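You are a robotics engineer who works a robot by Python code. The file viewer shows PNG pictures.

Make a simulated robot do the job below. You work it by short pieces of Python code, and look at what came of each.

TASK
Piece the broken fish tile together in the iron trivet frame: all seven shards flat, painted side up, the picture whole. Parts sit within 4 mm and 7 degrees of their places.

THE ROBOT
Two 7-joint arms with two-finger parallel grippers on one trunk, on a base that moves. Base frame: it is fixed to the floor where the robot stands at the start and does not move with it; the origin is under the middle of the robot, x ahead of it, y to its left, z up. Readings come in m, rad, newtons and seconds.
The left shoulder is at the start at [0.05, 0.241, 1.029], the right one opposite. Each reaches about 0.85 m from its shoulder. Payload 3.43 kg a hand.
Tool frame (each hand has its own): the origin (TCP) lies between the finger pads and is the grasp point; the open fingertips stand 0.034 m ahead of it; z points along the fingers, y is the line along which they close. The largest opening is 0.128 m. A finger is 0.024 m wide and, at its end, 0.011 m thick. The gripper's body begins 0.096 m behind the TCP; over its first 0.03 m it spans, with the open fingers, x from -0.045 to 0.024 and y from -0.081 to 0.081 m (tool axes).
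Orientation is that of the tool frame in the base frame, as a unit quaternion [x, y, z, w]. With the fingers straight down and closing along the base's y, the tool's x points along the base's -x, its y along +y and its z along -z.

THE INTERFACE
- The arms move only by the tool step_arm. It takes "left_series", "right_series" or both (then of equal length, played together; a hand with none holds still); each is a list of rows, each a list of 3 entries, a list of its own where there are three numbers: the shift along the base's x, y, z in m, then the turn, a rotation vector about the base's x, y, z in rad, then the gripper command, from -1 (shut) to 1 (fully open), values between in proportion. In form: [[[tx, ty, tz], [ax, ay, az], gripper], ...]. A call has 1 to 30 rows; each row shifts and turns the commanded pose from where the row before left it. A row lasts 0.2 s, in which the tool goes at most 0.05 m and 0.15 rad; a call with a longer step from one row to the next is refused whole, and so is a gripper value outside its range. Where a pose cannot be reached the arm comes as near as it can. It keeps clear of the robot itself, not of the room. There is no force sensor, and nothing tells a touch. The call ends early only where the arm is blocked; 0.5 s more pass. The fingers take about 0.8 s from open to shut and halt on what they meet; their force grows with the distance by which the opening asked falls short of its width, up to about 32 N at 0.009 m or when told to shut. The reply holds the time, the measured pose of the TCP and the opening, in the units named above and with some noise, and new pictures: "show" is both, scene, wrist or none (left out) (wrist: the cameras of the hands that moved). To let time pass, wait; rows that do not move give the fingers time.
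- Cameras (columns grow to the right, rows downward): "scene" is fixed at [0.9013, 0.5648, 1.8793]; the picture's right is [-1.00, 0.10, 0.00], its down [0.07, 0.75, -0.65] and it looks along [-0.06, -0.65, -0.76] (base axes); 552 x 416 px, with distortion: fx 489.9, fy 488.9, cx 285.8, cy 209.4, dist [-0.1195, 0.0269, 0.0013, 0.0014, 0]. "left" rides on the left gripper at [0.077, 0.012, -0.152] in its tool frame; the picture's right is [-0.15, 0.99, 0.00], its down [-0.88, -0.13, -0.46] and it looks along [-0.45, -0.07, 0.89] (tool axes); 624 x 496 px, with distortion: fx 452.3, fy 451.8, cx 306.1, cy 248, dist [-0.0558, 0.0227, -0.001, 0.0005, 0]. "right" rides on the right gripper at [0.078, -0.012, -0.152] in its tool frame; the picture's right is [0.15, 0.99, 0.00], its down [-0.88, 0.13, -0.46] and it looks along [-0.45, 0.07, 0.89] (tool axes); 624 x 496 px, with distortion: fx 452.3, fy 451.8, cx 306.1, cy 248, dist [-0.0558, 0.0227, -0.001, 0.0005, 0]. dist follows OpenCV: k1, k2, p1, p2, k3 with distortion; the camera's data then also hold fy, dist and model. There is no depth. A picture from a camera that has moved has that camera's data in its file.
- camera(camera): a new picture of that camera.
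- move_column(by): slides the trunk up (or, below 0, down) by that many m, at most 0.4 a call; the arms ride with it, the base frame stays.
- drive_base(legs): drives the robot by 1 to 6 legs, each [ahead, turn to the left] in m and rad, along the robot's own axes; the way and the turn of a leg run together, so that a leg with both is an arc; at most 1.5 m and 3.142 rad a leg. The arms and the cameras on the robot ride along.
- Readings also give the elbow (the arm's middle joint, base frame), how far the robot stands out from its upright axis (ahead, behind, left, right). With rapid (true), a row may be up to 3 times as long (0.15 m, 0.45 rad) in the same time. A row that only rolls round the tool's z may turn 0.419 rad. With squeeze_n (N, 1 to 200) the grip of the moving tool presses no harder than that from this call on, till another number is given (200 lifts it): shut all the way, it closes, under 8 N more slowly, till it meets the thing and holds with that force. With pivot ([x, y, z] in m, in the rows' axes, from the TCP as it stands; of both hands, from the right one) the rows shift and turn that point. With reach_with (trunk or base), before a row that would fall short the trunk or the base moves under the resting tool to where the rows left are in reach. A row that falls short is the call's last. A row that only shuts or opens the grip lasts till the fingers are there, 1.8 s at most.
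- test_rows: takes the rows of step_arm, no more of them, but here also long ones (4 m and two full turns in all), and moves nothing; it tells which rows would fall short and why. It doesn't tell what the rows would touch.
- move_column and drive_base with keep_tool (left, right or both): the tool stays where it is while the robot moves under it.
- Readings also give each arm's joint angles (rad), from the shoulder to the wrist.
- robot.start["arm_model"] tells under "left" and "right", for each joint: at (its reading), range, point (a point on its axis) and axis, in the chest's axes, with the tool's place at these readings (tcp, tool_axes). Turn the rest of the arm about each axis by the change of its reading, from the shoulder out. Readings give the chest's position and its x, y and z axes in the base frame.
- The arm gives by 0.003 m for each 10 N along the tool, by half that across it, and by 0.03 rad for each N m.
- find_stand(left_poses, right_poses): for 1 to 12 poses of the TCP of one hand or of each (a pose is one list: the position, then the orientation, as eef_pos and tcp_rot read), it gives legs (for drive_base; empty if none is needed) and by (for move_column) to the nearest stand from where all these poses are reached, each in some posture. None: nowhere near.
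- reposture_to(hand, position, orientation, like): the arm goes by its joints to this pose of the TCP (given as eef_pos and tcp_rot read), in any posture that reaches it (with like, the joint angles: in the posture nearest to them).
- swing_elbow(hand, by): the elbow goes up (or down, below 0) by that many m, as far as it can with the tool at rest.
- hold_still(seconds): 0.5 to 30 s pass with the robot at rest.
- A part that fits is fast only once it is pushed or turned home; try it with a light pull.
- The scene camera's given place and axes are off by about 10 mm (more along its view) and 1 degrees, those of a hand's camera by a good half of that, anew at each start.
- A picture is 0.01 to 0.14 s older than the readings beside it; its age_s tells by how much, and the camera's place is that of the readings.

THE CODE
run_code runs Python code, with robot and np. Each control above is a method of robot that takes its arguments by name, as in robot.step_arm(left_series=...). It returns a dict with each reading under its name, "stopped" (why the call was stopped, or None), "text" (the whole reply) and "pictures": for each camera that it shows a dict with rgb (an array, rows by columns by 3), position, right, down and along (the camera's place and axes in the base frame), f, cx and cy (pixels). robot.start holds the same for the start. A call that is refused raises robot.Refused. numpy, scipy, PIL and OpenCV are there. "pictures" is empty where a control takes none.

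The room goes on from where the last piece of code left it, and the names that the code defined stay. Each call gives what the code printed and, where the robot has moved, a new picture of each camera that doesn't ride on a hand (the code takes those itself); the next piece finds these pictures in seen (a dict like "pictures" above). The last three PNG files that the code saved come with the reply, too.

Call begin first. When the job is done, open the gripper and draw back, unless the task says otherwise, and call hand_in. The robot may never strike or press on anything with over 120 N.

Request:
begin()

```text
The code runs in /workdir/runs/start0.
t: 0.0
left_eef_pos: [0.4028, 0.1789, 1.0351]
left_tcp_rot: [-0.001, 1.0, 0.0, 0.0]
left_gripper_width: 0.1279
left_joint angles: [1.984, 0.674, -1.318, 1.705, -1.145, 2.011, -1.97]
left_elbow: [0.2792, 0.4185, 1.1357]
right_eef_pos: [0.3314, -0.1719, 1.0225]
right_tcp_rot: [0.0, 1.0, 0.001, 0.0]
right_gripper_width: 0.1278
right_joint angles: [1.932, 0.73, -1.176, 1.974, -1.026, 2.011, -1.717]
right_elbow: [0.2746, -0.4343, 1.1219]
trunk travel left (down, up): [-0.2, 0.201]
robot x, y, heading: [0.0012, 0.001, -0.003]
stands out: [0.447, 0.28, 0.487, 0.502]
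chest position: [0.0001, -0.0004, 1.0289]
chest axes: [[1.0, 0.0, 0.0], [0.0, 1.0, 0.0], [0.0, 0.0, 1.0]]
at 0 s; pictures: scene
```

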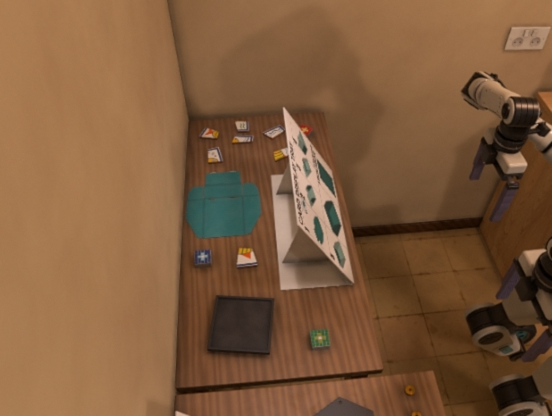

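```python
import json, cv2
from PIL import Image
s=robot.start
print({k:v for k,v in s.items() if k not in('pictures','text','arm_model')})
print(s['arm_model'])
p=s['pictures']['scene']
print({k:v for k,v in p.items() if k!='rgb'})
def save(rgb,name,box=None,sc=1):
    if box is not None:
        rgb=rgb[box[1]:box[3],box[0]:box[2]]
    if sc!=1: rgb=cv2.resize(rgb,None,fx=sc,fy=sc,interpolation=cv2.INTER_CUBIC)
    Image.fromarray(rgb).save(name)
save(p['rgb'],'s.png',(150,80,430,416),3.5)
for c in('left','right'):
    r=robot.camera(camera=c)
    save(r['pictures'][c]['rgb'],c+'.png')
    print({k:v for k,v in r['pictures'][c].items() if k!='rgb'})
```

```text
{'stopped': None, 't': 0.0, 'left_eef_pos': [0.4028, 0.1789, 1.0351], 'left_tcp_rot': [-0.001, 1.0, 0.0, 0.0], 'left_gripper_width': 0.1279, 'left_joint angles': [1.984, 0.674, -1.318, 1.705, -1.145, 2.011, -1.97], 'left_elbow': [0.2792, 0.4185, 1.1357], 'right_eef_pos': [0.3314, -0.1719, 1.0225], 'right_tcp_rot': [0.0, 1.0, 0.001, 0.0], 'right_gripper_width': 0.1278, 'right_joint angles': [1.932, 0.73, -1.176, 1.974, -1.026, 2.011, -1.717], 'right_elbow': [0.2746, -0.4343, 1.1219], 'trunk travel left (down, up)': [-0.2, 0.201], 'robot x, y, heading': [0.0012, 0.001, -0.003], 'stands out': [0.447, 0.28, 0.487, 0.502], 'chest position': [0.0001, -0.0004, 1.0289], 'chest axes': [[1.0, 0.0, 0.0], [0.0, 1.0, 0.0], [0.0, 0.0, 1.0]]}
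{'left': {'at': [1.98357, 0.67387, -1.31755, 1.70501, -1.14476, 2.00992, -1.9703], 'range': [[-1.15192, 2.96706], [-0.40143, 2.56563], [-2.56563, 2.56563], [0.03491, 2.51327], [-2.86234, 2.86234], [-2.00713, 2.00713], [-3.00197, 3.00197]], 'point': [[0.05, 0.1767, 0.0], [0.05, 0.2411, 0.0], [0.1166, 0.2992, 0.0292], [0.281, 0.4194, 0.1066], [0.3302, 0.3498, 0.155], [0.4023, 0.1798, 0.2418], [0.4023, 0.1798, 0.1868]], 'axis': [[0.0, -1.0, 0.0], [-0.4012, 0.0, 0.916], [-0.7158, -0.624, -0.3135], [0.5316, -0.1958, -0.8241], [-0.353, 0.8332, -0.4256], [0.9208, 0.3901, -0.0001], [-0.0001, 0.0005, 1.0]], 'slides': [False, False, False, False, False, False, False], 'tcp': [0.4023, 0.1797, 0.0058], 'tool_axes': [[-1.0, -0.0012, -0.0001], [-0.0012, 1.0, -0.0005], [0.0001, -0.0005, -1.0]]}, 'right': {'at': [1.93156, 0.7292, -1.17688, 1.97397, -1.0266, 2.00992, -1.71688], 'range': [[-1.15192, 2.96706], [-0.40143, 2.56563], [-2.56563, 2.56563], [0.03491, 2.51327], [-2.86234, 2.86234], [-2.00713, 2.00713], [-3.00197, 3.00197]], 'point': [[0.05, -0.1768, 0.0], [0.05, -0.2412, 0.0], [0.1149, -0.3031, 0.0245], [0.2751, -0.4339, 0.0931], [0.304, -0.3549, 0.1435], [0.3307, -0.1724, 0.2306], [0.3307, -0.1723, 0.1756]], 'axis': [[0.0, -1.0, 0.0], [0.3531, 0.0, -0.9356], [0.6977, -0.6663, 0.2633], [-0.5653, -0.2862, 0.7736], [0.1312, 0.8947, 0.4269], [-0.9894, 0.1451, -0.0001], [0.0003, 0.0019, -1.0]], 'slides': [False, False, False, False, False, False, False], 'tcp': [0.3308, -0.1719, -0.0054], 'tool_axes': [[-1.0, -0.0005, -0.0003], [-0.0005, 1.0, 0.0019], [0.0003, 0.0019, -1.0]]}}
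{'position': array([0.9013, 0.5648, 1.8793]), 'right': array([-0.9953,  0.0966,  0.    ]), 'down': array([ 0.0732,  0.7538, -0.653 ]), 'along': array([-0.0631, -0.65  , -0.7573]), 'f': 489.9, 'cx': 285.8, 'cy': 209.4, 'fy': 488.9, 'dist': array([-0.1195,  0.0269,  0.0013,  0.0014,  0.    ]), 'model': 'radial', 'age_s': 0.065}
{'position': array([0.3245, 0.1918, 1.1864]), 'right': array([ 0.1442,  0.9895, -0.0012]), 'down': array([ 0.8807, -0.1278,  0.4562]), 'along': array([ 0.4513, -0.0669, -0.8899]), 'f': 452.3, 'cx': 306.1, 'cy': 248.0, 'fy': 451.8, 'dist': array([-0.0558,  0.0227, -0.001 ,  0.0005,  0.    ]), 'model': 'radial', 'age_s': 0.03}
{'position': array([ 0.2527, -0.1851,  1.1747]), 'right': array([-0.1466,  0.9891,  0.0012]), 'down': array([0.8805, 0.1299, 0.4557]), 'along': array([ 0.4507,  0.0679, -0.8901]), 'f': 452.3, 'cx': 306.1, 'cy': 248.0, 'fy': 451.8, 'dist': array([-0.0558,  0.0227, -0.001 ,  0.0005,  0.    ]), 'model': 'radial', 'age_s': 0.026}
at 0 s; pictures: s.png, left.png, right.png
```

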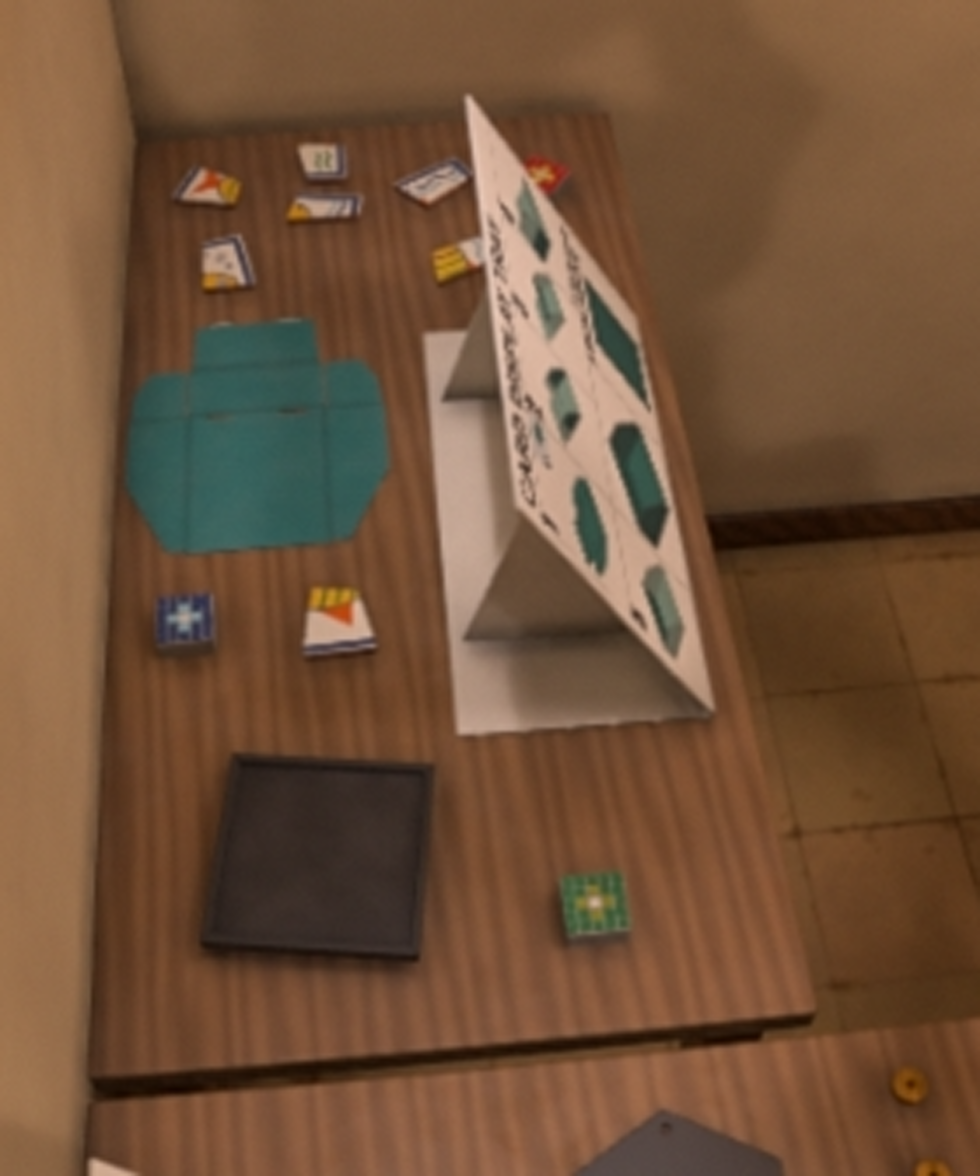

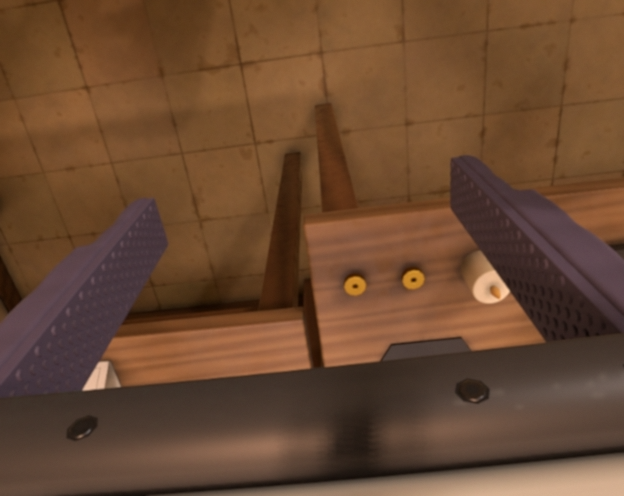

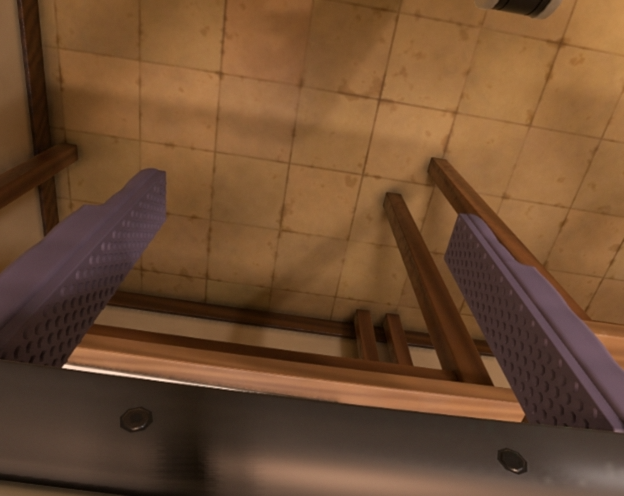

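```python
from scipy.spatial.transform import Rotation as Rot
def Kof(p): return np.array([[p['f'],0,p['cx']],[0,p['fy'],p['cy']],[0,0,1.]])
def Rof(p): return np.array([p['right'],p['down'],p['along']]).T
def ray(p,uv):
    uv=np.array(uv,float).reshape(-1,1,2)
    n=cv2.undistortPointsIter(uv,Kof(p),np.array(p['dist'],float),None,None,(3,50,1e-9)).reshape(-1,2) if hasattr(cv2,'undistortPointsIter') else cv2.undistortPoints(uv,Kof(p),np.array(p['dist'],float)).reshape(-1,2)
    d=np.c_[n,np.ones(len(n))]@Rof(p).T
    return d
def hit(p,uv,z):
    d=ray(p,uv); o=np.array(p['position'])
    return o+d*((z-o[2])/d[:,2])[:,None]
def proj(p,X):
    X=np.array(X,float).reshape(-1,3)
    Y=(X-np.array(p['position']))@Rof(p)
    return cv2.projectPoints(Y,np.zeros(3),np.zeros(3),Kof(p),np.array(p['dist'],float))[0].reshape(-1,2)
def tri(obs):
    A=np.zeros((3,3));b=np.zeros(3)
    for p,uv in obs:
        d=ray(p,uv)[0];d/=np.linalg.norm(d);M=np.eye(3)-np.outer(d,d);A+=M;b+=M@np.array(p['position'])
    return np.linalg.solve(A,b)
np.set_printoptions(precision=4,suppress=True,linewidth=150)
S0=s['pictures']['scene']
L0=robot.camera(camera='left')['pictures']['left']
print(tri([(S0,(410,390)),(L0,(355,286))]))
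print(tri([(S0,(382,371)),(L0,(303,308))]), tri([(S0,(433,372)),(L0,(305,220))]))
pts={'tblNR':(382,371),'tblNL':(177,388),'tblFL':(189,121),'tblFR':(324,112),'frame':(241,325),'sh1':(247,258),'sh2':(215,155),'sh3':(209,134),'sh4':(242,126),'sh5':(243,139),'sh6':(274,132),'sh7':(281,154),'signNR':(353,283),'signNL':(281,289),'signFL':(271,175)}
for z in(0.72,0.78):
  for k,v in pts.items(): print(z,k,hit(S0,v,z)[0])
```

```text
[0.5807 0.2003 0.7878]
[0.626  0.1367 0.7513] [0.5088 0.1575 0.7665]
0.72 tblNR [0.62   0.1165 0.72  ]
0.72 tblNL [1.1218 0.1123 0.72  ]
0.72 tblFL [ 1.1234 -0.9015  0.72  ]
0.72 tblFR [ 0.613  -0.9038  0.72  ]
0.72 frame [ 0.9599 -0.0441  0.72  ]
0.72 sh1 [ 0.934  -0.2566  0.72  ]
0.72 sh2 [ 1.0254 -0.703   0.72  ]
0.72 sh3 [ 1.0474 -0.818   0.72  ]
0.72 sh4 [ 0.9262 -0.8508  0.72  ]
0.72 sh5 [ 0.9252 -0.7775  0.72  ]
0.72 sh6 [ 0.8115 -0.8049  0.72  ]
0.72 sh7 [ 0.7967 -0.6851  0.72  ]
0.72 signNR [ 0.6452 -0.1432  0.72  ]
0.72 signNL [ 0.8458 -0.1436  0.72  ]
0.72 signFL [ 0.8391 -0.5859  0.72  ]
0.78 tblNR [0.6346 0.1397 0.78  ]
0.78 tblNL [1.1104 0.1357 0.78  ]
0.78 tblFL [ 1.1119 -0.8256  0.78  ]
0.78 tblFR [ 0.6279 -0.8278  0.78  ]
0.78 frame [ 0.9568 -0.0126  0.78  ]
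0.78 sh1 [ 0.9323 -0.214   0.78  ]
0.78 sh2 [ 1.019  -0.6374  0.78  ]
0.78 sh3 [ 1.0399 -0.7464  0.78  ]
0.78 sh4 [ 0.9249 -0.7776  0.78  ]
0.78 sh5 [ 0.924 -0.708  0.78 ]
0.78 sh6 [ 0.8161 -0.734   0.78  ]
0.78 sh7 [ 0.8021 -0.6204  0.78  ]
0.78 signNR [ 0.6585 -0.1066  0.78  ]
0.78 signNL [ 0.8487 -0.107   0.78  ]
0.78 signFL [ 0.8423 -0.5263  0.78  ]
at 0 s; pictures: none, as the robot has not moved
```

```python
import time
def hity(p,uv,y):
    d=ray(p,uv)[0]; o=np.array(p['position']); return o+d*(y-o[1])/d[1]
print(hit(S0,(353,283),.76),hity(S0,(298,224),-0.12),hity(S0,(284,107),-0.545))
D=[0,1,0,0]
print(robot.find_stand(right_poses=[[1.04,-0.77,0.79]+D,[0.81,-0.64,0.79]+D])['text'])
print(robot.find_stand(right_poses=[[0.96,-0.02,0.79]+D])['text'])
print(robot.find_stand(left_poses=[[0.96,-0.02,0.79]+D])['text'])
print(robot.find_stand(right_poses=[[1.04,-0.77,0.79]+D,[0.96,-0.02,0.79]+D])['text'])
print(robot.find_stand(right_poses=[[1.04,-0.77,0.79]+D],left_poses=[[0.96,-0.02,0.79]+D])['text'])
```

```text
[[ 0.6541 -0.1188  0.76  ]] [ 0.8074 -0.12    1.0283] [ 0.7987 -0.545   1.0294]
legs: [[0.0, -0.862], [0.6915, 0.0], [0.0, 1.124]]
by: 0.1
legs: [[0.0, -0.197], [0.3824, 0.0], [0.0, 0.721]]
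by: 0.0
legs: [[0.0, -0.321], [0.4743, 0.0], [0.0, 0.321]]
by: 0.0
legs: [[0.0, -0.785], [0.6364, 0.0], [0.0, 2.356]]
by: -0.1
legs: [[0.0, -0.785], [0.6364, 0.0], [0.0, 0.785]]
by: 0.0
at 0 s; pictures: scene
```

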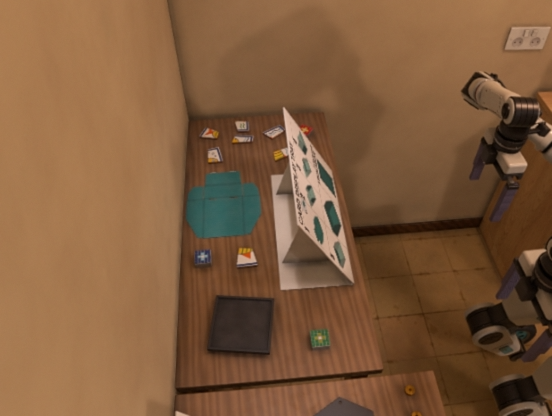

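```python
print(hit(S0,[(352,235),(480,226),(486,238),(510,285)],0))
ST={}
def upd(r):
    for k,v in r.items():
        if k not in('pictures','text'): ST[k]=v
    if r.get('stopped'): print('STOPPED:',r['stopped'])
    return r
def pose(h): return np.array(ST[h+'_eef_pos']),Rot.from_quat(ST[h+'_tcp_rot'])
r=upd(robot.move_column(by=0.19)); print(r['text'])
r=robot.camera(camera='right'); print(r.keys())
```

```text
[[ 0.4407 -0.8535  0.    ]
 [-0.2122 -0.8455  0.    ]
 [-0.2155 -0.769   0.    ]
 [-0.2314 -0.4946 -0.    ]]
t: 3.0
left_eef_pos: [0.4017, 0.1806, 1.224]
left_tcp_rot: [-0.001, 1.0, -0.001, 0.0]
left_gripper_width: 0.1279
left_joint angles: [1.983, 0.675, -1.318, 1.707, -1.145, 2.009, -1.97]
left_elbow: [0.2823, 0.4164, 1.3246]
right_eef_pos: [0.3309, -0.1737, 1.2119]
right_tcp_rot: [0.0, 1.0, 0.001, 0.0]
right_gripper_width: 0.1278
right_joint angles: [1.93, 0.731, -1.178, 1.976, -1.028, 2.009, -1.717]
right_elbow: [0.2754, -0.4357, 1.3092]
trunk travel left (down, up): [-0.39, 0.011]
robot x, y, heading: [0.0012, 0.001, -0.003]
stands out: [0.447, 0.28, 0.488, 0.502]
chest position: [0.0003, -0.0006, 1.2179]
chest axes: [[1.0, 0.0, -0.0002], [0.0, 1.0, 0.0], [0.0002, 0.0, 1.0]]
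dict_keys(['stopped', 'text', 'taken', 'pictures'])
at 3 s; pictures: scene
```

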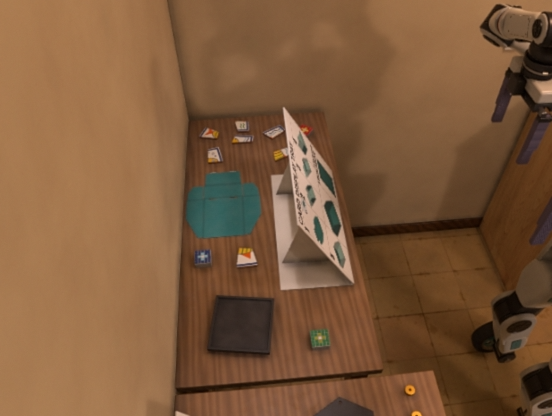

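```python
GR={'left':1.0,'right':1.0}
DOWN=Rot.from_quat([0,1,0,0])
def Rz(d): return Rot.from_euler('z',d,degrees=True)
def Ry(d): return Rot.from_euler('y',d,degrees=True)
def Rx(d): return Rot.from_euler('x',d,degrees=True)
def mkrows(p0,R0,p1,R1,g,v=0.04,w=0.13,nmin=1):
    dp=np.array(p1)-p0; dr=(R1*R0.inv()).as_rotvec()
    n=int(max(nmin,np.ceil(np.linalg.norm(dp)/v),np.ceil(np.linalg.norm(dr)/w)))
    return [[(dp/n).tolist(),(dr/n).tolist(),float(g)] for _ in range(n)]
def step(h,rows,**kw):
    r=None
    for i in range(0,len(rows),30):
        r=upd(robot.step_arm(**{h+'_series':rows[i:i+30]},**kw))
        if r.get('stopped'): break
    return r
def go(h,p=None,R=None,v=0.04,w=0.13,**kw):
    p0,R0=pose(h)
    if p is None:p=p0
    if R is None:R=R0
    r=step(h,mkrows(p0,R0,p,R,GR[h],v,w),**kw)
    p1,R1=pose(h)
    e=np.array(p)-p1; er=np.degrees((R*R1.inv()).magnitude())
    if np.linalg.norm(e)>0.003 or er>1.2: print('ERR',e,er,r['text'][:300])
    return r
def test(h,p,R):
    p0,R0=pose(h)
    return robot.test_rows(**{h+'_series':mkrows(p0,R0,p,R,GR[h],0.05,0.15)[:30]})['text']
PICS={}
def cam(h,name=None,sc=1):
    p=robot.camera(camera=h)['pictures'][h]
    if h!='scene':
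        p['tcp']=pose(h); p['base']=list(ST['robot x, y, heading'])
    p['hand']=h
    if name: PICS[name]=p; save(p['rgb'],name+'.png',sc=sc)
    return p
p0,R0=pose('right')
print(test('right',p0+[0.05,0,-0.03],Ry(45)*DOWN))
```

```text
every row is in reach
at 3 s; pictures: scene
```

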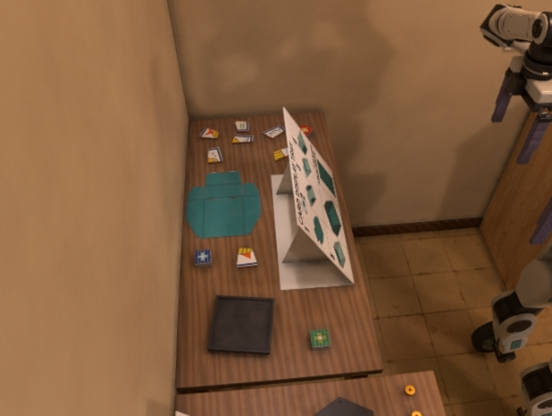

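```python
r=go('right',p0+[0.05,0,-0.03],Ry(45)*DOWN); print(r['text'])
a=cam('right','base1',1.5)
```

```text
ERR [-0.0004 -0.0022 -0.0026] 0.420458029523856 t: 4.8
left_eef_pos: [0.4019, 0.1801, 1.2238]
left_tcp_rot: [-0.001, 1.0, 0.0, 0.0]
left_gripper_width: 0.1279
left_joint angles: [1.986, 0.674, -1.318, 1.703, -1.143, 2.012, -1.97]
left_elbow: [0.2826, 0.4204, 1.3233]
right_eef_pos: [0.3813, -0.1715, 1.1845]
right_tcp_rot: [-0.002, 0.924, 0.003, -0
t: 4.8
left_eef_pos: [0.4019, 0.1801, 1.2238]
left_tcp_rot: [-0.001, 1.0, 0.0, 0.0]
left_gripper_width: 0.1279
left_joint angles: [1.986, 0.674, -1.318, 1.703, -1.143, 2.012, -1.97]
left_elbow: [0.2826, 0.4204, 1.3233]
right_eef_pos: [0.3813, -0.1715, 1.1845]
right_tcp_rot: [-0.002, 0.924, 0.003, -0.382]
right_gripper_width: 0.1278
right_joint angles: [2.285, 0.283, -2.428, 1.243, -0.288, 2.014, -2.553]
right_elbow: [0.2868, -0.3157, 1.4022]
right joints allow a turn about the tool's z of: [5.585, -0.349]
trunk travel left (down, up): [-0.39, 0.011]
robot x, y, heading: [0.0012, 0.001, -0.003]
stands out: [0.605, 0.28, 0.487, 0.388]
chest position: [0.0002, -0.0001, 1.2179]
chest axes: [[1.0, 0.0, 0.0], [0.0, 1.0, 0.0001], [0.0, -0.0001, 1.0]]
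at 5 s; pictures: scene, base1.png
```

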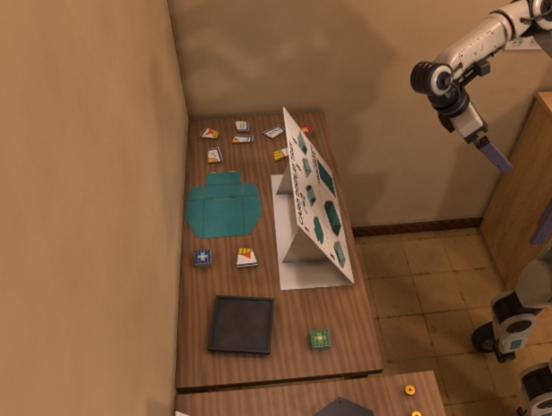

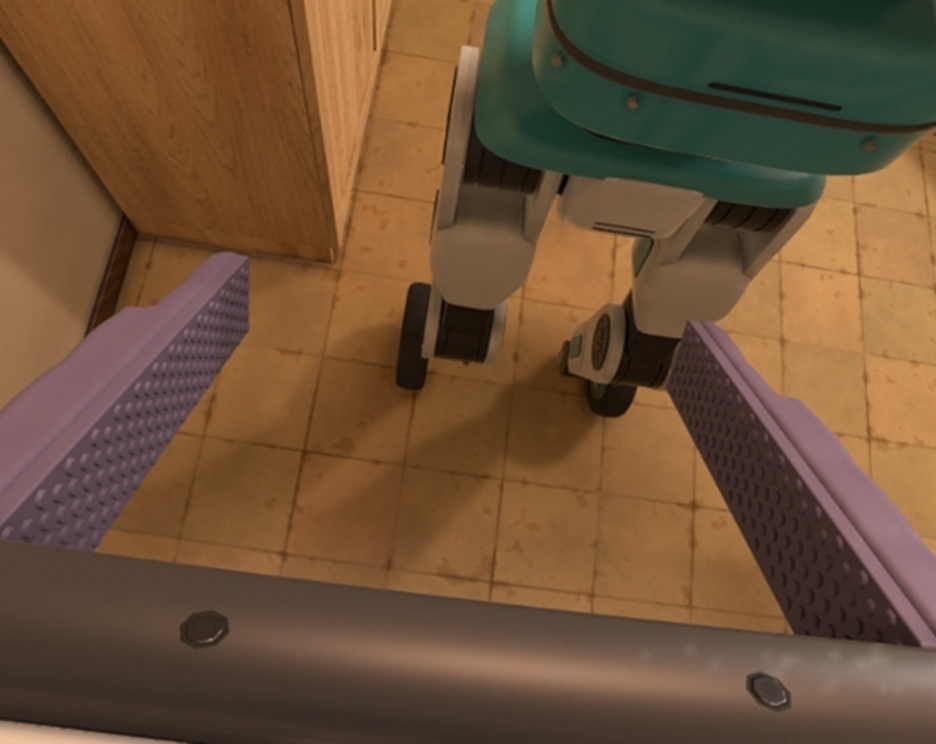

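```python
p1,R1=pose('right')
print(test('right',[0.30,-0.30,1.18],Rz(-45)*Ry(45)*DOWN))
print(test('right',[0.28,-0.28,1.15],Rx(25)*Ry(30)*DOWN))
```

```text
every row is in reach
every row is in reach
at 5 s; pictures: scene
```

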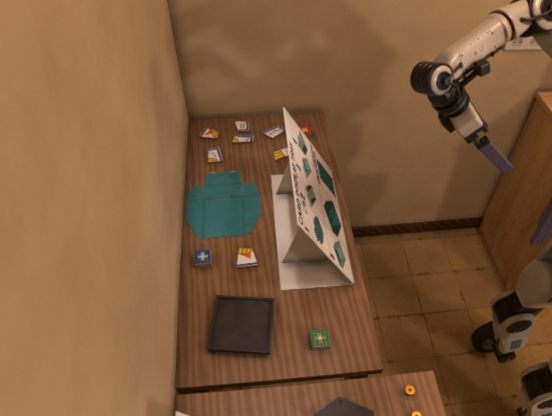

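```python
r=go('right',[0.30,-0.30,1.15],Rz(-45)*Ry(45)*DOWN)
b=cam('right','base2',1.5)
```

```text
at 7 s; pictures: scene, base2.png
```

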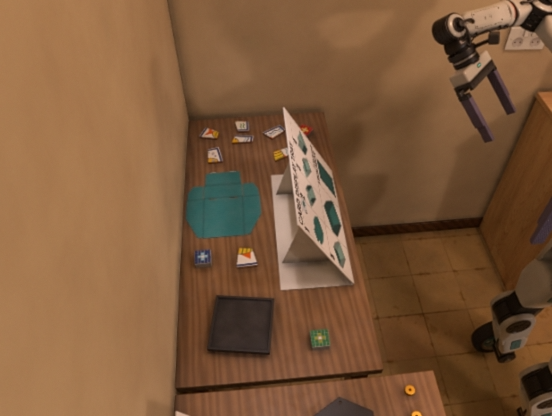

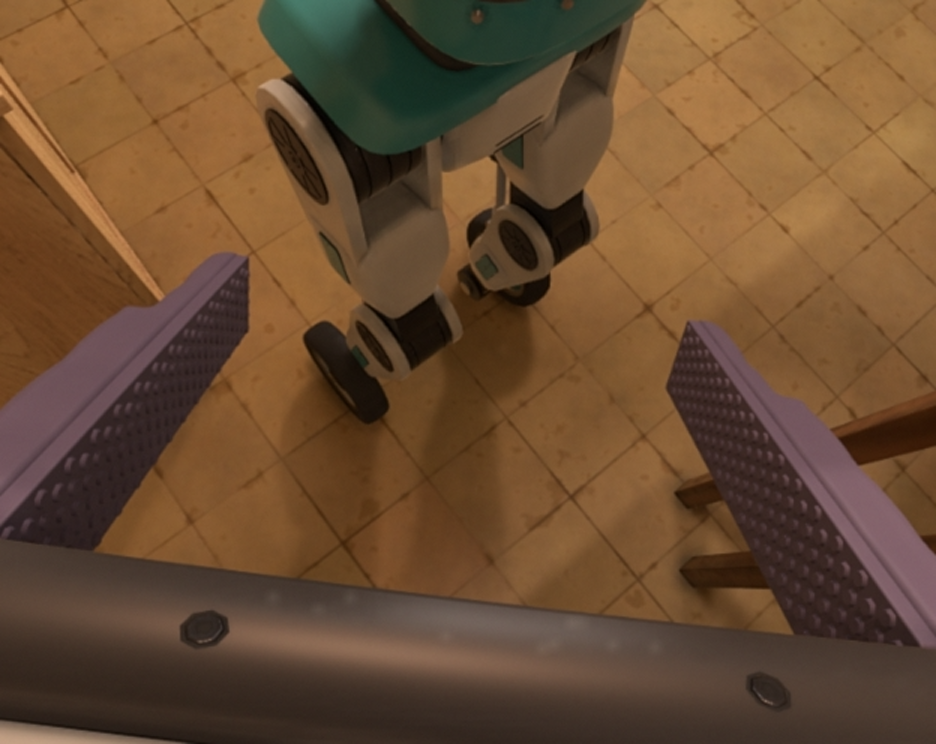

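```python
def T2(u,v): return tri([(a,np.array(u)/1.5),(b,np.array(v)/1.5)])
print('knee R',T2((463,360),(433,355)),'knee L',T2((645,385),(580,248)))
print('bolt',T2((633,102),(478,17)),'hip corner',T2((500,160),(385,152)),'belly',T2((620,230),(520,137)))
print('legs',hit(b,np.array([(680,497),(685,572)])/1.5,0))
AM=s['arm_model']
def fk(h,q,full=False):
    m=AM[h]; R=Rot.identity(); t=np.zeros(3); pts=[]
    for i in range(7):
        pt=np.array(m['point'][i]); ax=np.array(m['axis'][i]); ax=ax/np.linalg.norm(ax)
        pts.append(R.apply(pt)+t)
        Ri=Rot.from_rotvec(ax*(q[i]-m['at'][i]))
        t=R.apply(pt-Ri.apply(pt))+t; R=R*Ri
    tcp=R.apply(m['tcp'])+t; Rt=R*Rot.from_matrix(np.array(m['tool_axes']).T)
    return (tcp,Rt,np.array(pts)) if full else (tcp,Rt)
t,Rt,pts=fk('right',ST['right_joint angles'],True)
print(t+ST['chest position'],Rt.as_quat(),ST['right_eef_pos'],ST['right_tcp_rot']);print(pts+ST['chest position'])
```

```text
knee R [ 0.1217 -0.1152  0.4372] knee L [0.132  0.1417 0.47  ]
bolt [ 0.0325 -0.0326  0.8978] hip corner [ 0.0362 -0.1273  0.7988] belly [ 0.0806 -0.0009  0.7753]
legs [[0.5599 0.1993 0.    ]
 [0.67   0.1046 0.    ]]
[ 0.2997 -0.2991  1.1482] [ 0.3578  0.8521  0.1429 -0.3542] [0.3005, -0.2992, 1.1483] [0.357, 0.852, 0.142, -0.354]
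[[ 0.0502 -0.176   1.2173]
 [ 0.0502 -0.2404  1.2173]
 [ 0.071  -0.3278  1.2414]
 [ 0.1387 -0.5266  1.2992]
 [ 0.2336 -0.5033  1.3081]
 [ 0.418  -0.4164  1.3154]
 [ 0.3904 -0.3891  1.2765]]
at 7 s; pictures: none, as the robot has not moved
```

```python
r=go('right',[0.40,-0.18,1.22],DOWN)
print(ST['right_elbow'],ST['stands out'])
r=upd(robot.drive_base(legs=[[0,-0.376],[0.408,0],[0,0.376]])); print(r['text'])
cam('left','l',1.5);cam('right','r',1.5);
```

```text
[0.2177, -0.4168, 1.4132] [0.449, 0.28, 0.487, 0.486]
t: 14.0
left_eef_pos: [0.7775, 0.0356, 1.2234]
left_tcp_rot: [-0.004, 1.0, 0.0, 0.0]
left_gripper_width: 0.1279
left_joint angles: [1.984, 0.672, -1.316, 1.703, -1.143, 2.012, -1.97]
left_elbow: [0.6533, 0.2745, 1.3258]
right_eef_pos: [0.7777, -0.3254, 1.221]
right_tcp_rot: [-0.009, 1.0, 0.001, -0.001]
right_gripper_width: 0.1278
right_joint angles: [2.459, 0.658, -1.96, 1.717, -0.873, 1.679, -2.194]
right_elbow: [0.5967, -0.5626, 1.4125]
trunk travel left (down, up): [-0.389, 0.012]
robot x, y, heading: [0.3769, -0.1462, 0.006]
stands out: [0.449, 0.28, 0.487, 0.486]
chest position: [0.3769, -0.1469, 1.2171]
chest axes: [[1.0, 0.0069, 0.0], [-0.0069, 1.0, -0.0002], [0.0, 0.0002, 1.0]]
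at 14 s; pictures: scene, l.png, r.png
```

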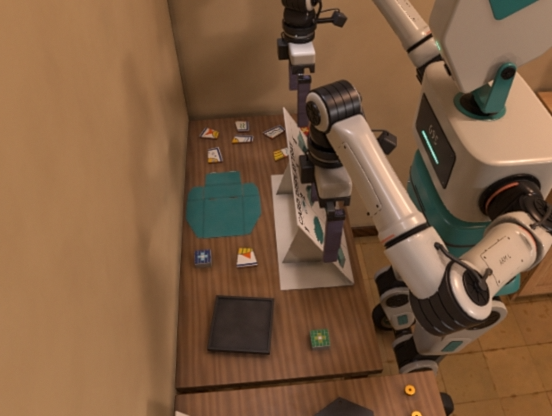

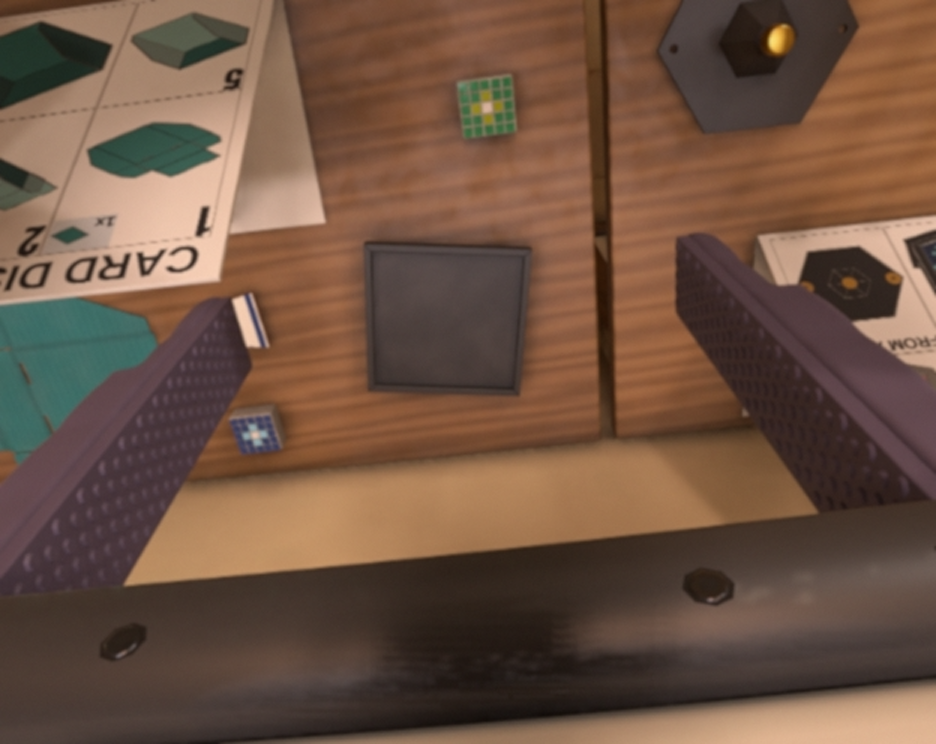

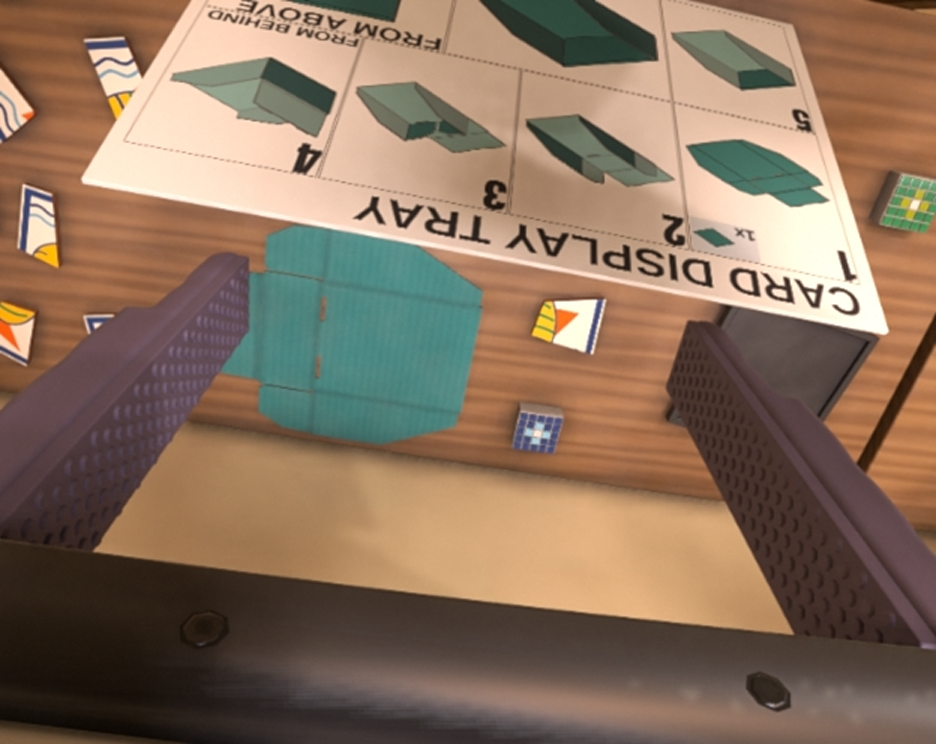

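```python
l=PICS['l'];rr=PICS['r']
f=lambda u:np.array(u)/1.5
print('sign top near',tri([(l,f((219,280))),(rr,f((886,331)))]))
print('sign top far',tri([(S0,(284,107)),(rr,f((83,181)))]))
print('blue tile',tri([(l,f((256,436))),(rr,f((538,434)))]),tri([(S0,(202,257)),(rr,f((538,434)))]))
print('green tile',tri([(l,f((487,107))),(rr,f((916,204)))]),tri([(l,f((487,107))),(S0,(319,338))]))
print('sh1',tri([(l,f((262,346))),(rr,f((593,352)))]))
print('wall',hit(l,f([(180,482),(600,440)]),.755),hit(rr,f([(190,423),(700,497)]),.755))
print('frame',hit(l,f([(364,243),(531,248),(520,394),(368,390)]),.765))
print('sign2',hit(l,f([(758,235)]),1.03),hit(l,f([(745,412)]),.755))
```

```text
sign top near [ 0.8003 -0.0908  1.0459]
sign top far [ 0.7963 -0.5073  1.0531]
blue tile [ 1.0354 -0.2037  0.8059] [ 1.0461 -0.2054  0.8065]
green tile [0.7602 0.0615 0.8124] [0.7655 0.0583 0.8094]
sh1 [ 0.9412 -0.1717  0.8032]
wall [[ 1.1092 -0.3286  0.755 ]
 [ 1.1172  0.1438  0.755 ]] [[ 1.1171 -0.5613  0.755 ]
 [ 1.1235  0.01    0.755 ]]
frame [[ 0.8644 -0.0639  0.765 ]
 [ 0.8904  0.0882  0.765 ]
 [ 1.0427  0.063   0.765 ]
 [ 1.0166 -0.0908  0.765 ]]
sign2 [[0.8169 0.1892 1.03  ]] [[1.1038 0.2997 0.755 ]]
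at 14 s; pictures: none, as the robot has not moved
```

```python
ZT=0.79
YW=-0.84; XW=1.11
def chest():
    return np.array(ST['chest position']),np.array(ST['chest axes'])
print(ST['chest axes'],ST['robot x, y, heading'])
def signpts():
    P=[]
    for y in np.linspace(-0.515,-0.088,44):
        for t in np.linspace(0,1,30): P.append([0.655+t*0.148,y,ZT+t*(1.055-ZT)])
    for y in(-0.17,-0.44):
        for t in np.linspace(0,1,15): P.append([0.845-t*0.06,y,ZT+t*0.2])
    for y in np.linspace(0.25,0.7,30):
        for t in np.linspace(0,1,20): P.append([0.89+t*0.16,y,ZT+t*(1.055-ZT)])
    return np.array(P)
from scipy.spatial import cKDTree
SG=cKDTree(signpts())
def handpts(h,p,R,wd=0.128):
    P=[];rad=[]
    for x in(-0.045,-0.01,0.024):
        for y in np.linspace(-0.081,0.081,7):
            for z in(-0.096,-0.126,-0.15): P.append([x,y,z]);rad.append(0.0)
    for sg in(-1,1):
        for z in np.linspace(-0.09,0.034,7):
            for x in(-0.012,0.012): P.append([x,sg*(wd/2+0.011+(0.006 if z<0 else 0)),z]);rad.append(0)
    P.append([0.08,0.012 if h=='left' else -0.012,-0.16]);rad.append(0.03)
    for z in(-0.15,-0.19,-0.236): P.append([0,0,z]);rad.append(0.052)
    return R.apply(P)+p,np.array(rad)
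def clear_pts(P,rad):
    return dict(sign=round(float((SG.query(P)[0]-rad).min()),3),wx=round(float((XW-P[:,0]-rad).min()),3),wy=round(float((P[:,1]-YW-rad).min()),3))
def armpts(h,q,base=None):
    if base is None:
        x,y,th=ST['robot x, y, heading']; c=np.array(ST['chest position'])
    else: c=np.array(base[:3]); th=base[3]
    Rb=Rot.from_euler('z',th)
    t,Rt,pts=fk(h,q,True); pts=Rb.apply(pts)+c
    P=[];rad=[]
    for i,j,ra in((1,3,0.06),(3,5,0.05)):
        for u in np.linspace(0,1,12): P.append(pts[i]*(1-u)+pts[j]*u);rad.append(ra)
    P.append(pts[3]);rad.append(0.07)
    return np.array(P),np.array(rad),Rb.apply(t)+c,Rb*Rt,pts
def clr(h):
    P,rad,_,_,_=armpts(h,ST[h+'_joint angles'])
    return 'arm',clear_pts(P,rad),'hand',clear_pts(*handpts(h,*pose(h),ST[h+'_gripper_width']))
print(clr('left'),clr('right'))
for i,(p,R) in enumerate([([0.90,0.03,1.0],DOWN),([0.91,0.02,0.93],DOWN)]):
    print(test('left',p,R)); go('left',p,R); print(clr('left'),ST['left_joint angles'])
    cam('left','Lc%d'%i,1.5)
```

```text
[[1.0, 0.0069, 0.0], [-0.0069, 1.0, -0.0002], [0.0, 0.0002, 1.0]] [0.3769, -0.1462, 0.006]
('arm', {'sign': 0.367, 'wx': 0.282, 'wy': 0.825}, 'hand', {'sign': 0.144, 'wx': 0.281, 'wy': 0.794}) ('arm', {'sign': 0.329, 'wx': 0.281, 'wy': 0.208}, 'hand', {'sign': 0.132, 'wx': 0.28, 'wy': 0.433})
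every row is in reach
('arm', {'sign': 0.187, 'wx': 0.159, 'wy': 0.82}, 'hand', {'sign': 0.093, 'wx': 0.158, 'wy': 0.79}) [1.712, 0.571, -1.719, 1.464, -1.445, 1.511, -2.269]
every row is in reach
('arm', {'sign': 0.135, 'wx': 0.15, 'wy': 0.807}, 'hand', {'sign': 0.086, 'wx': 0.149, 'wy': 0.777}) [1.585, 0.511, -1.759, 1.395, -1.529, 1.393, -2.271]
at 17 s; pictures: scene, Lc0.png, Lc1.png
```

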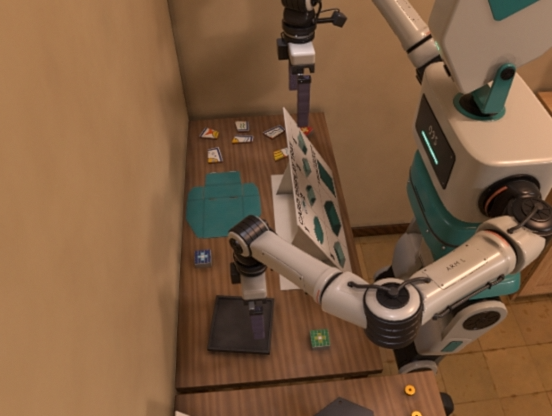

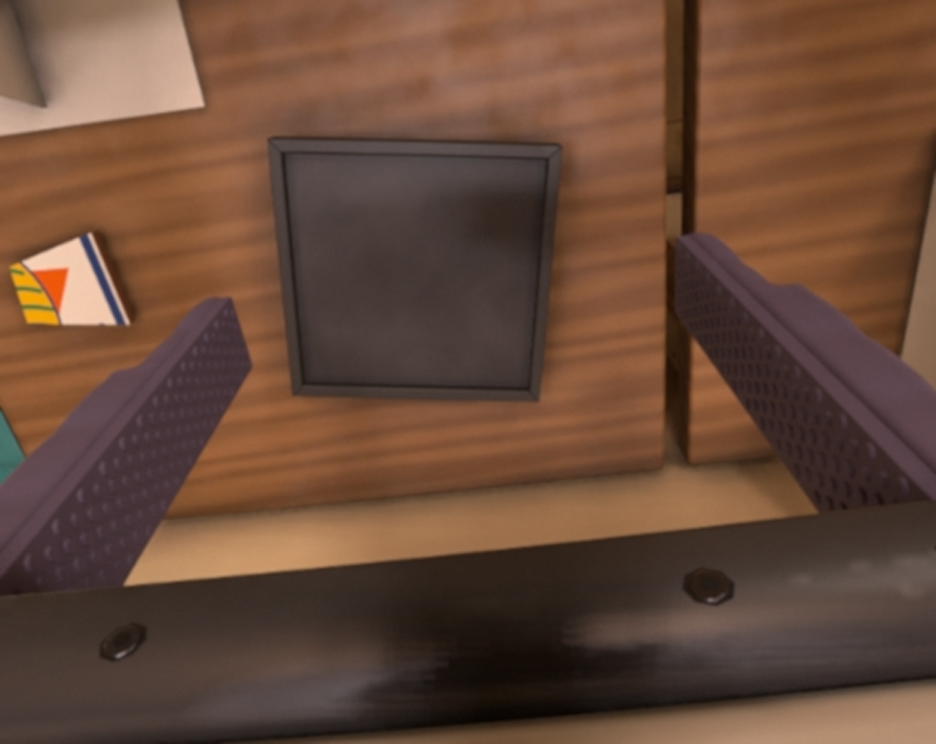

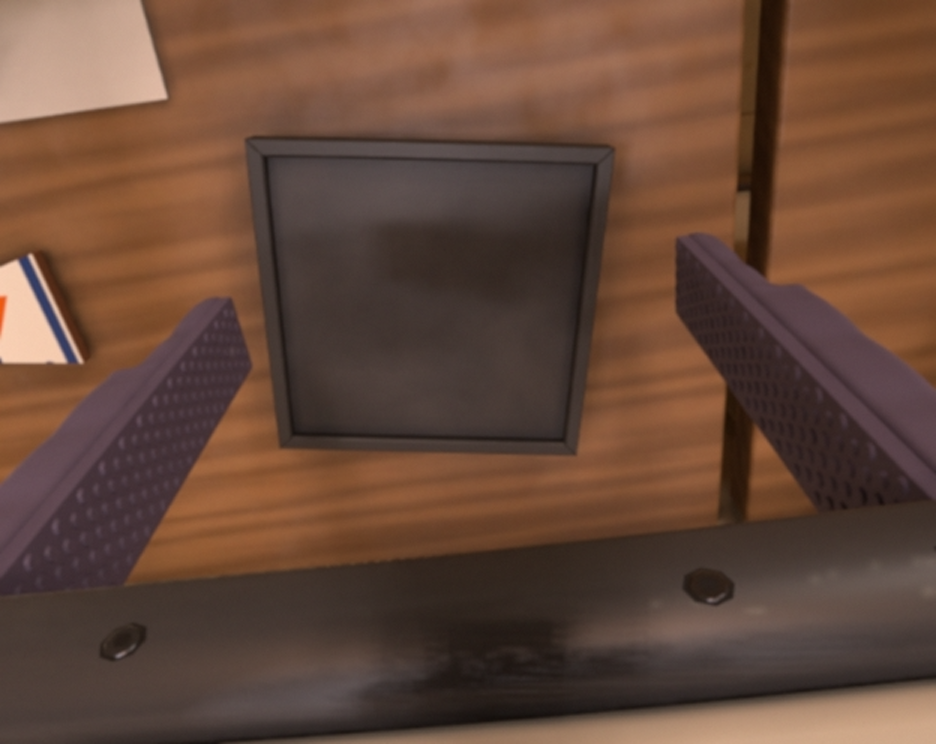

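```python
def safego(h,p,R,m=0.03,**kw):
    p0,R0=pose(h); dr=(R*R0.inv()).as_rotvec(); worst={}
    for u in np.linspace(0,1,12):
        c=clear_pts(*handpts(h,p0+(np.array(p)-p0)*u,Rot.from_rotvec(dr*u)*R0,ST[h+'_gripper_width']))
        for k in c: worst[k]=min(worst.get(k,9),c[k])
    if min(worst.values())<m: raise Exception('too near %s'%worst)
    t=test(h,p,R)
    if 'every row' not in t: raise Exception(t)
    r=go(h,p,R,**kw); c=clr(h)
    if min(c[1].values())<0.05: print('arm near',c)
    return r
views=[([0.86,0.06,0.98],0,0),([0.84,0.05,1.0],45,0),([0.86,0.03,1.0],90,0),([0.88,0.03,1.0],135,0),([0.88,0.05,0.98],180,0),([0.84,0.06,0.92],180,0),([0.86,0.05,1.0],90,0),([0.78,0.07,0.93],0,0),([0.80,0.05,0.95],0,20),([0.9,0.03,0.95],-30,0)]
for i,(p,yw,tl) in enumerate(views):
    safego('left',p,Rz(yw)*Ry(tl)*DOWN); robot.hold_still(seconds=0.5); upd(robot.hold_still(seconds=0.5))
    PICS['LC%d'%i]=cam('left')
def mosaic(names,cols=4,sc=0.6,fn='m.png'):
    ims=[cv2.resize(PICS[n]['rgb'],None,fx=sc,fy=sc,interpolation=cv2.INTER_AREA) for n in names]
    while len(ims)%cols: ims.append(ims[0]*0)
    save(np.vstack([np.hstack(ims[i:i+cols]) for i in range(0,len(ims),cols)]),fn)
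mosaic(['LC%d'%i for i in range(10)])
```

```text
at 44 s; pictures: scene, m.png
```

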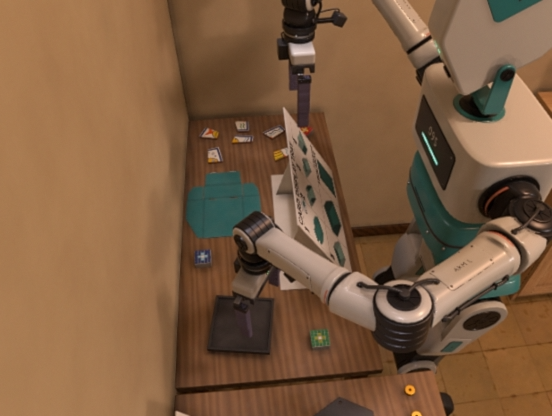

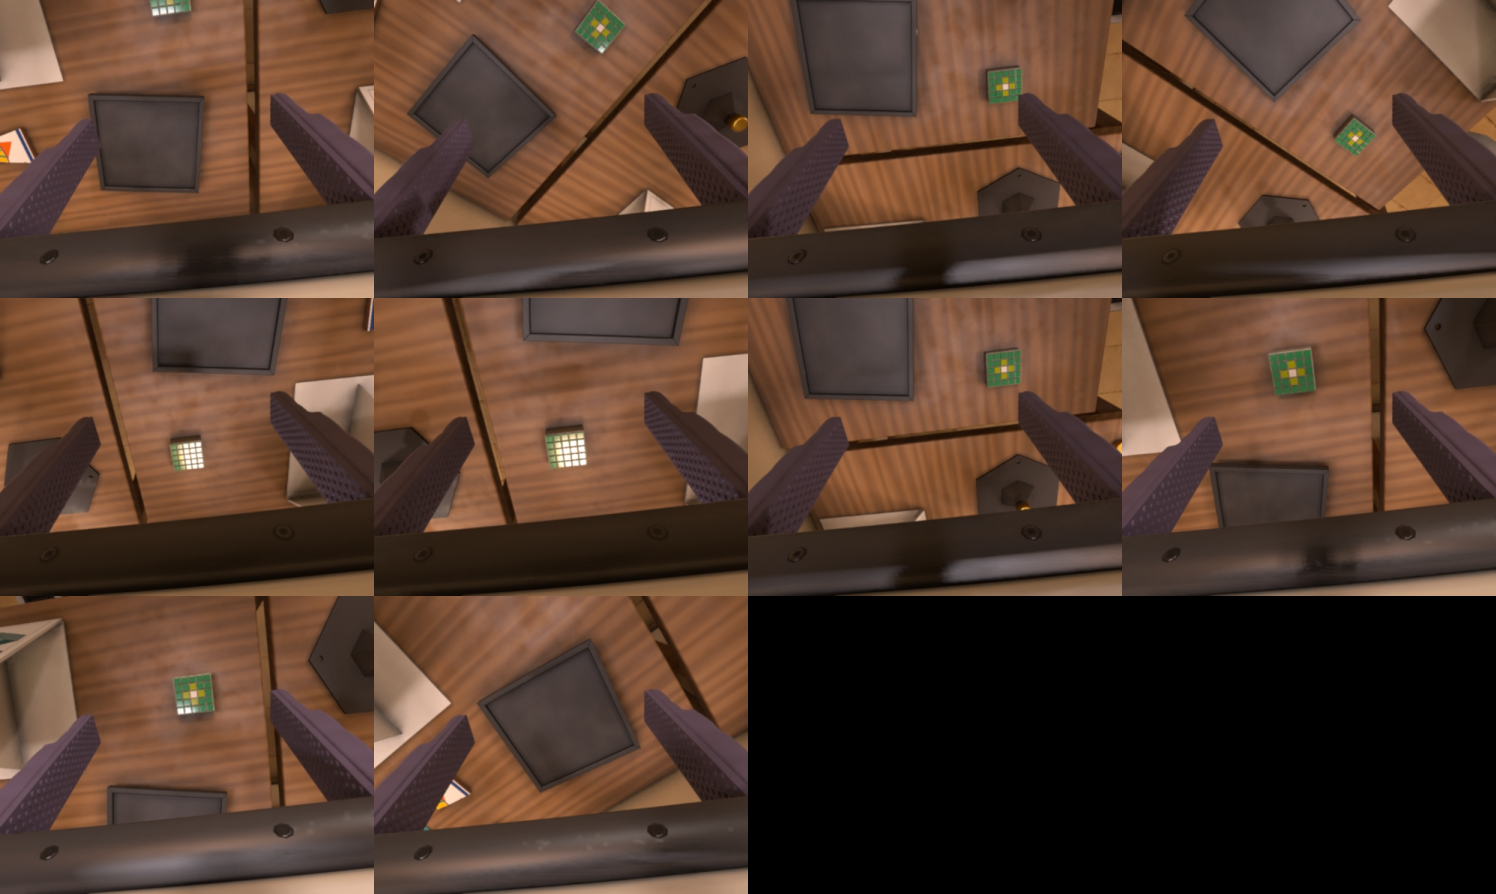

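```python
A=[];B=[]
for i in range(8):
    p=robot.camera(camera='left')['pictures']['left']; A.append(np.r_[p['position'],p['right'],p['along']])
print(np.array(A))
for i in range(6):
    r=upd(robot.hold_still(seconds=0.5)); B.append(r['left_eef_pos']+r['left_tcp_rot']+r['robot x, y, heading']+r['chest position']+r['left_joint angles'][:3])
print(np.array(B))
def ortho(p,c,half,res,z,ang=0):
    # picture: up = +x (ahead), left = +y
    n=int(round(2*half/res)); g=(np.arange(n)-(n-1)/2)*res
    V,U=np.meshgrid(g,g,indexing='ij')
    ca,sa=np.cos(ang),np.sin(ang)
    X=np.c_[(c[0]+ca*(-V)-sa*(-U)).ravel(),(c[1]+sa*(-V)+ca*(-U)).ravel(),np.full(n*n,z)]
    Y=(X-np.array(p['position']))@Rof(p)
    x=Y[:,0]/Y[:,2];y=Y[:,1]/Y[:,2];r2=x*x+y*y;k1,k2,p1,p2,k3=p['dist']
    k=1+k1*r2+k2*r2*r2
    u=(x*k+2*p1*x*y+p2*(r2+2*x*x))*p['f']+p['cx'];v=(y*k+p1*(r2+2*y*y)+2*p2*x*y)*p['fy']+p['cy']
    u[Y[:,2]<0]=-10
    return cv2.remap(p['rgb'],u.reshape(n,n).astype('f4'),v.reshape(n,n).astype('f4'),cv2.INTER_CUBIC)
names=['Lc0','Lc1']+['LC%d'%i for i in range(10)]
FT={'g':[0.762,0.061,0.81],'f0':[0.855,-0.057,0.80],'f1':[0.88,0.087,0.80],'f2':[1.02,0.063,0.80],'f3':[0.997,-0.081,0.80],'sb':[0.843,-0.093,0.79]}
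def sheet(names,FT,half=0.025,res=0.0004,P=None):
    P=P or PICS
    return np.vstack([np.hstack([np.pad(ortho(P[n],c,half,res,c[2]),((1,1),(1,1),(0,0))) for n in names]) for k,c in FT.items()])
save(sheet(names,FT),'m.png')
```

```text
[[ 0.8404  0.078   1.1028  0.6216  0.7833  0.0037  0.3573 -0.2794 -0.8912]
 [ 0.8404  0.078   1.1028  0.6216  0.7833  0.0037  0.3573 -0.2794 -0.8912]
 [ 0.8404  0.078   1.1028  0.6216  0.7833  0.0037  0.3573 -0.2794 -0.8912]
 [ 0.8404  0.078   1.1028  0.6216  0.7833  0.0037  0.3573 -0.2794 -0.8912]
 [ 0.8404  0.078   1.1028  0.6216  0.7833  0.0037  0.3573 -0.2794 -0.8912]
 [ 0.8404  0.078   1.1028  0.6216  0.7833  0.0037  0.3573 -0.2794 -0.8912]
 [ 0.8404  0.078   1.1028  0.6216  0.7833  0.0037  0.3573 -0.2794 -0.8912]
 [ 0.8404  0.078   1.1028  0.6216  0.7833  0.0037  0.3573 -0.2794 -0.8912]]
[[ 0.9004  0.0298  0.9506  0.26    0.966   0.002   0.      0.3769 -0.1462  0.006   0.3766 -0.1464  1.2129  1.653   0.562  -1.778 ]
 [ 0.9004  0.0298  0.9506  0.26    0.966   0.002   0.      0.3769 -0.1462  0.006   0.3766 -0.1464  1.2129  1.653   0.562  -1.778 ]
 [ 0.9004  0.0298  0.9506  0.26    0.966   0.002   0.      0.3769 -0.1462  0.006   0.3766 -0.1464  1.2129  1.653   0.562  -1.778 ]
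 [ 0.9004  0.0298  0.9506  0.26    0.966   0.002   0.      0.3769 -0.1462  0.006   0.3766 -0.1464  1.2129  1.653   0.562  -1.778 ]
 [ 0.9004  0.0298  0.9506  0.26    0.966   0.002   0.      0.3769 -0.1462  0.006   0.3766 -0.1464  1.2129  1.653   0.562  -1.778 ]
 [ 0.9004  0.0298  0.9506  0.26    0.966   0.002   0.      0.3769 -0.1462  0.006   0.3766 -0.1464  1.2129  1.653   0.562  -1.778 ]]
at 47 s; pictures: scene, m.png
```

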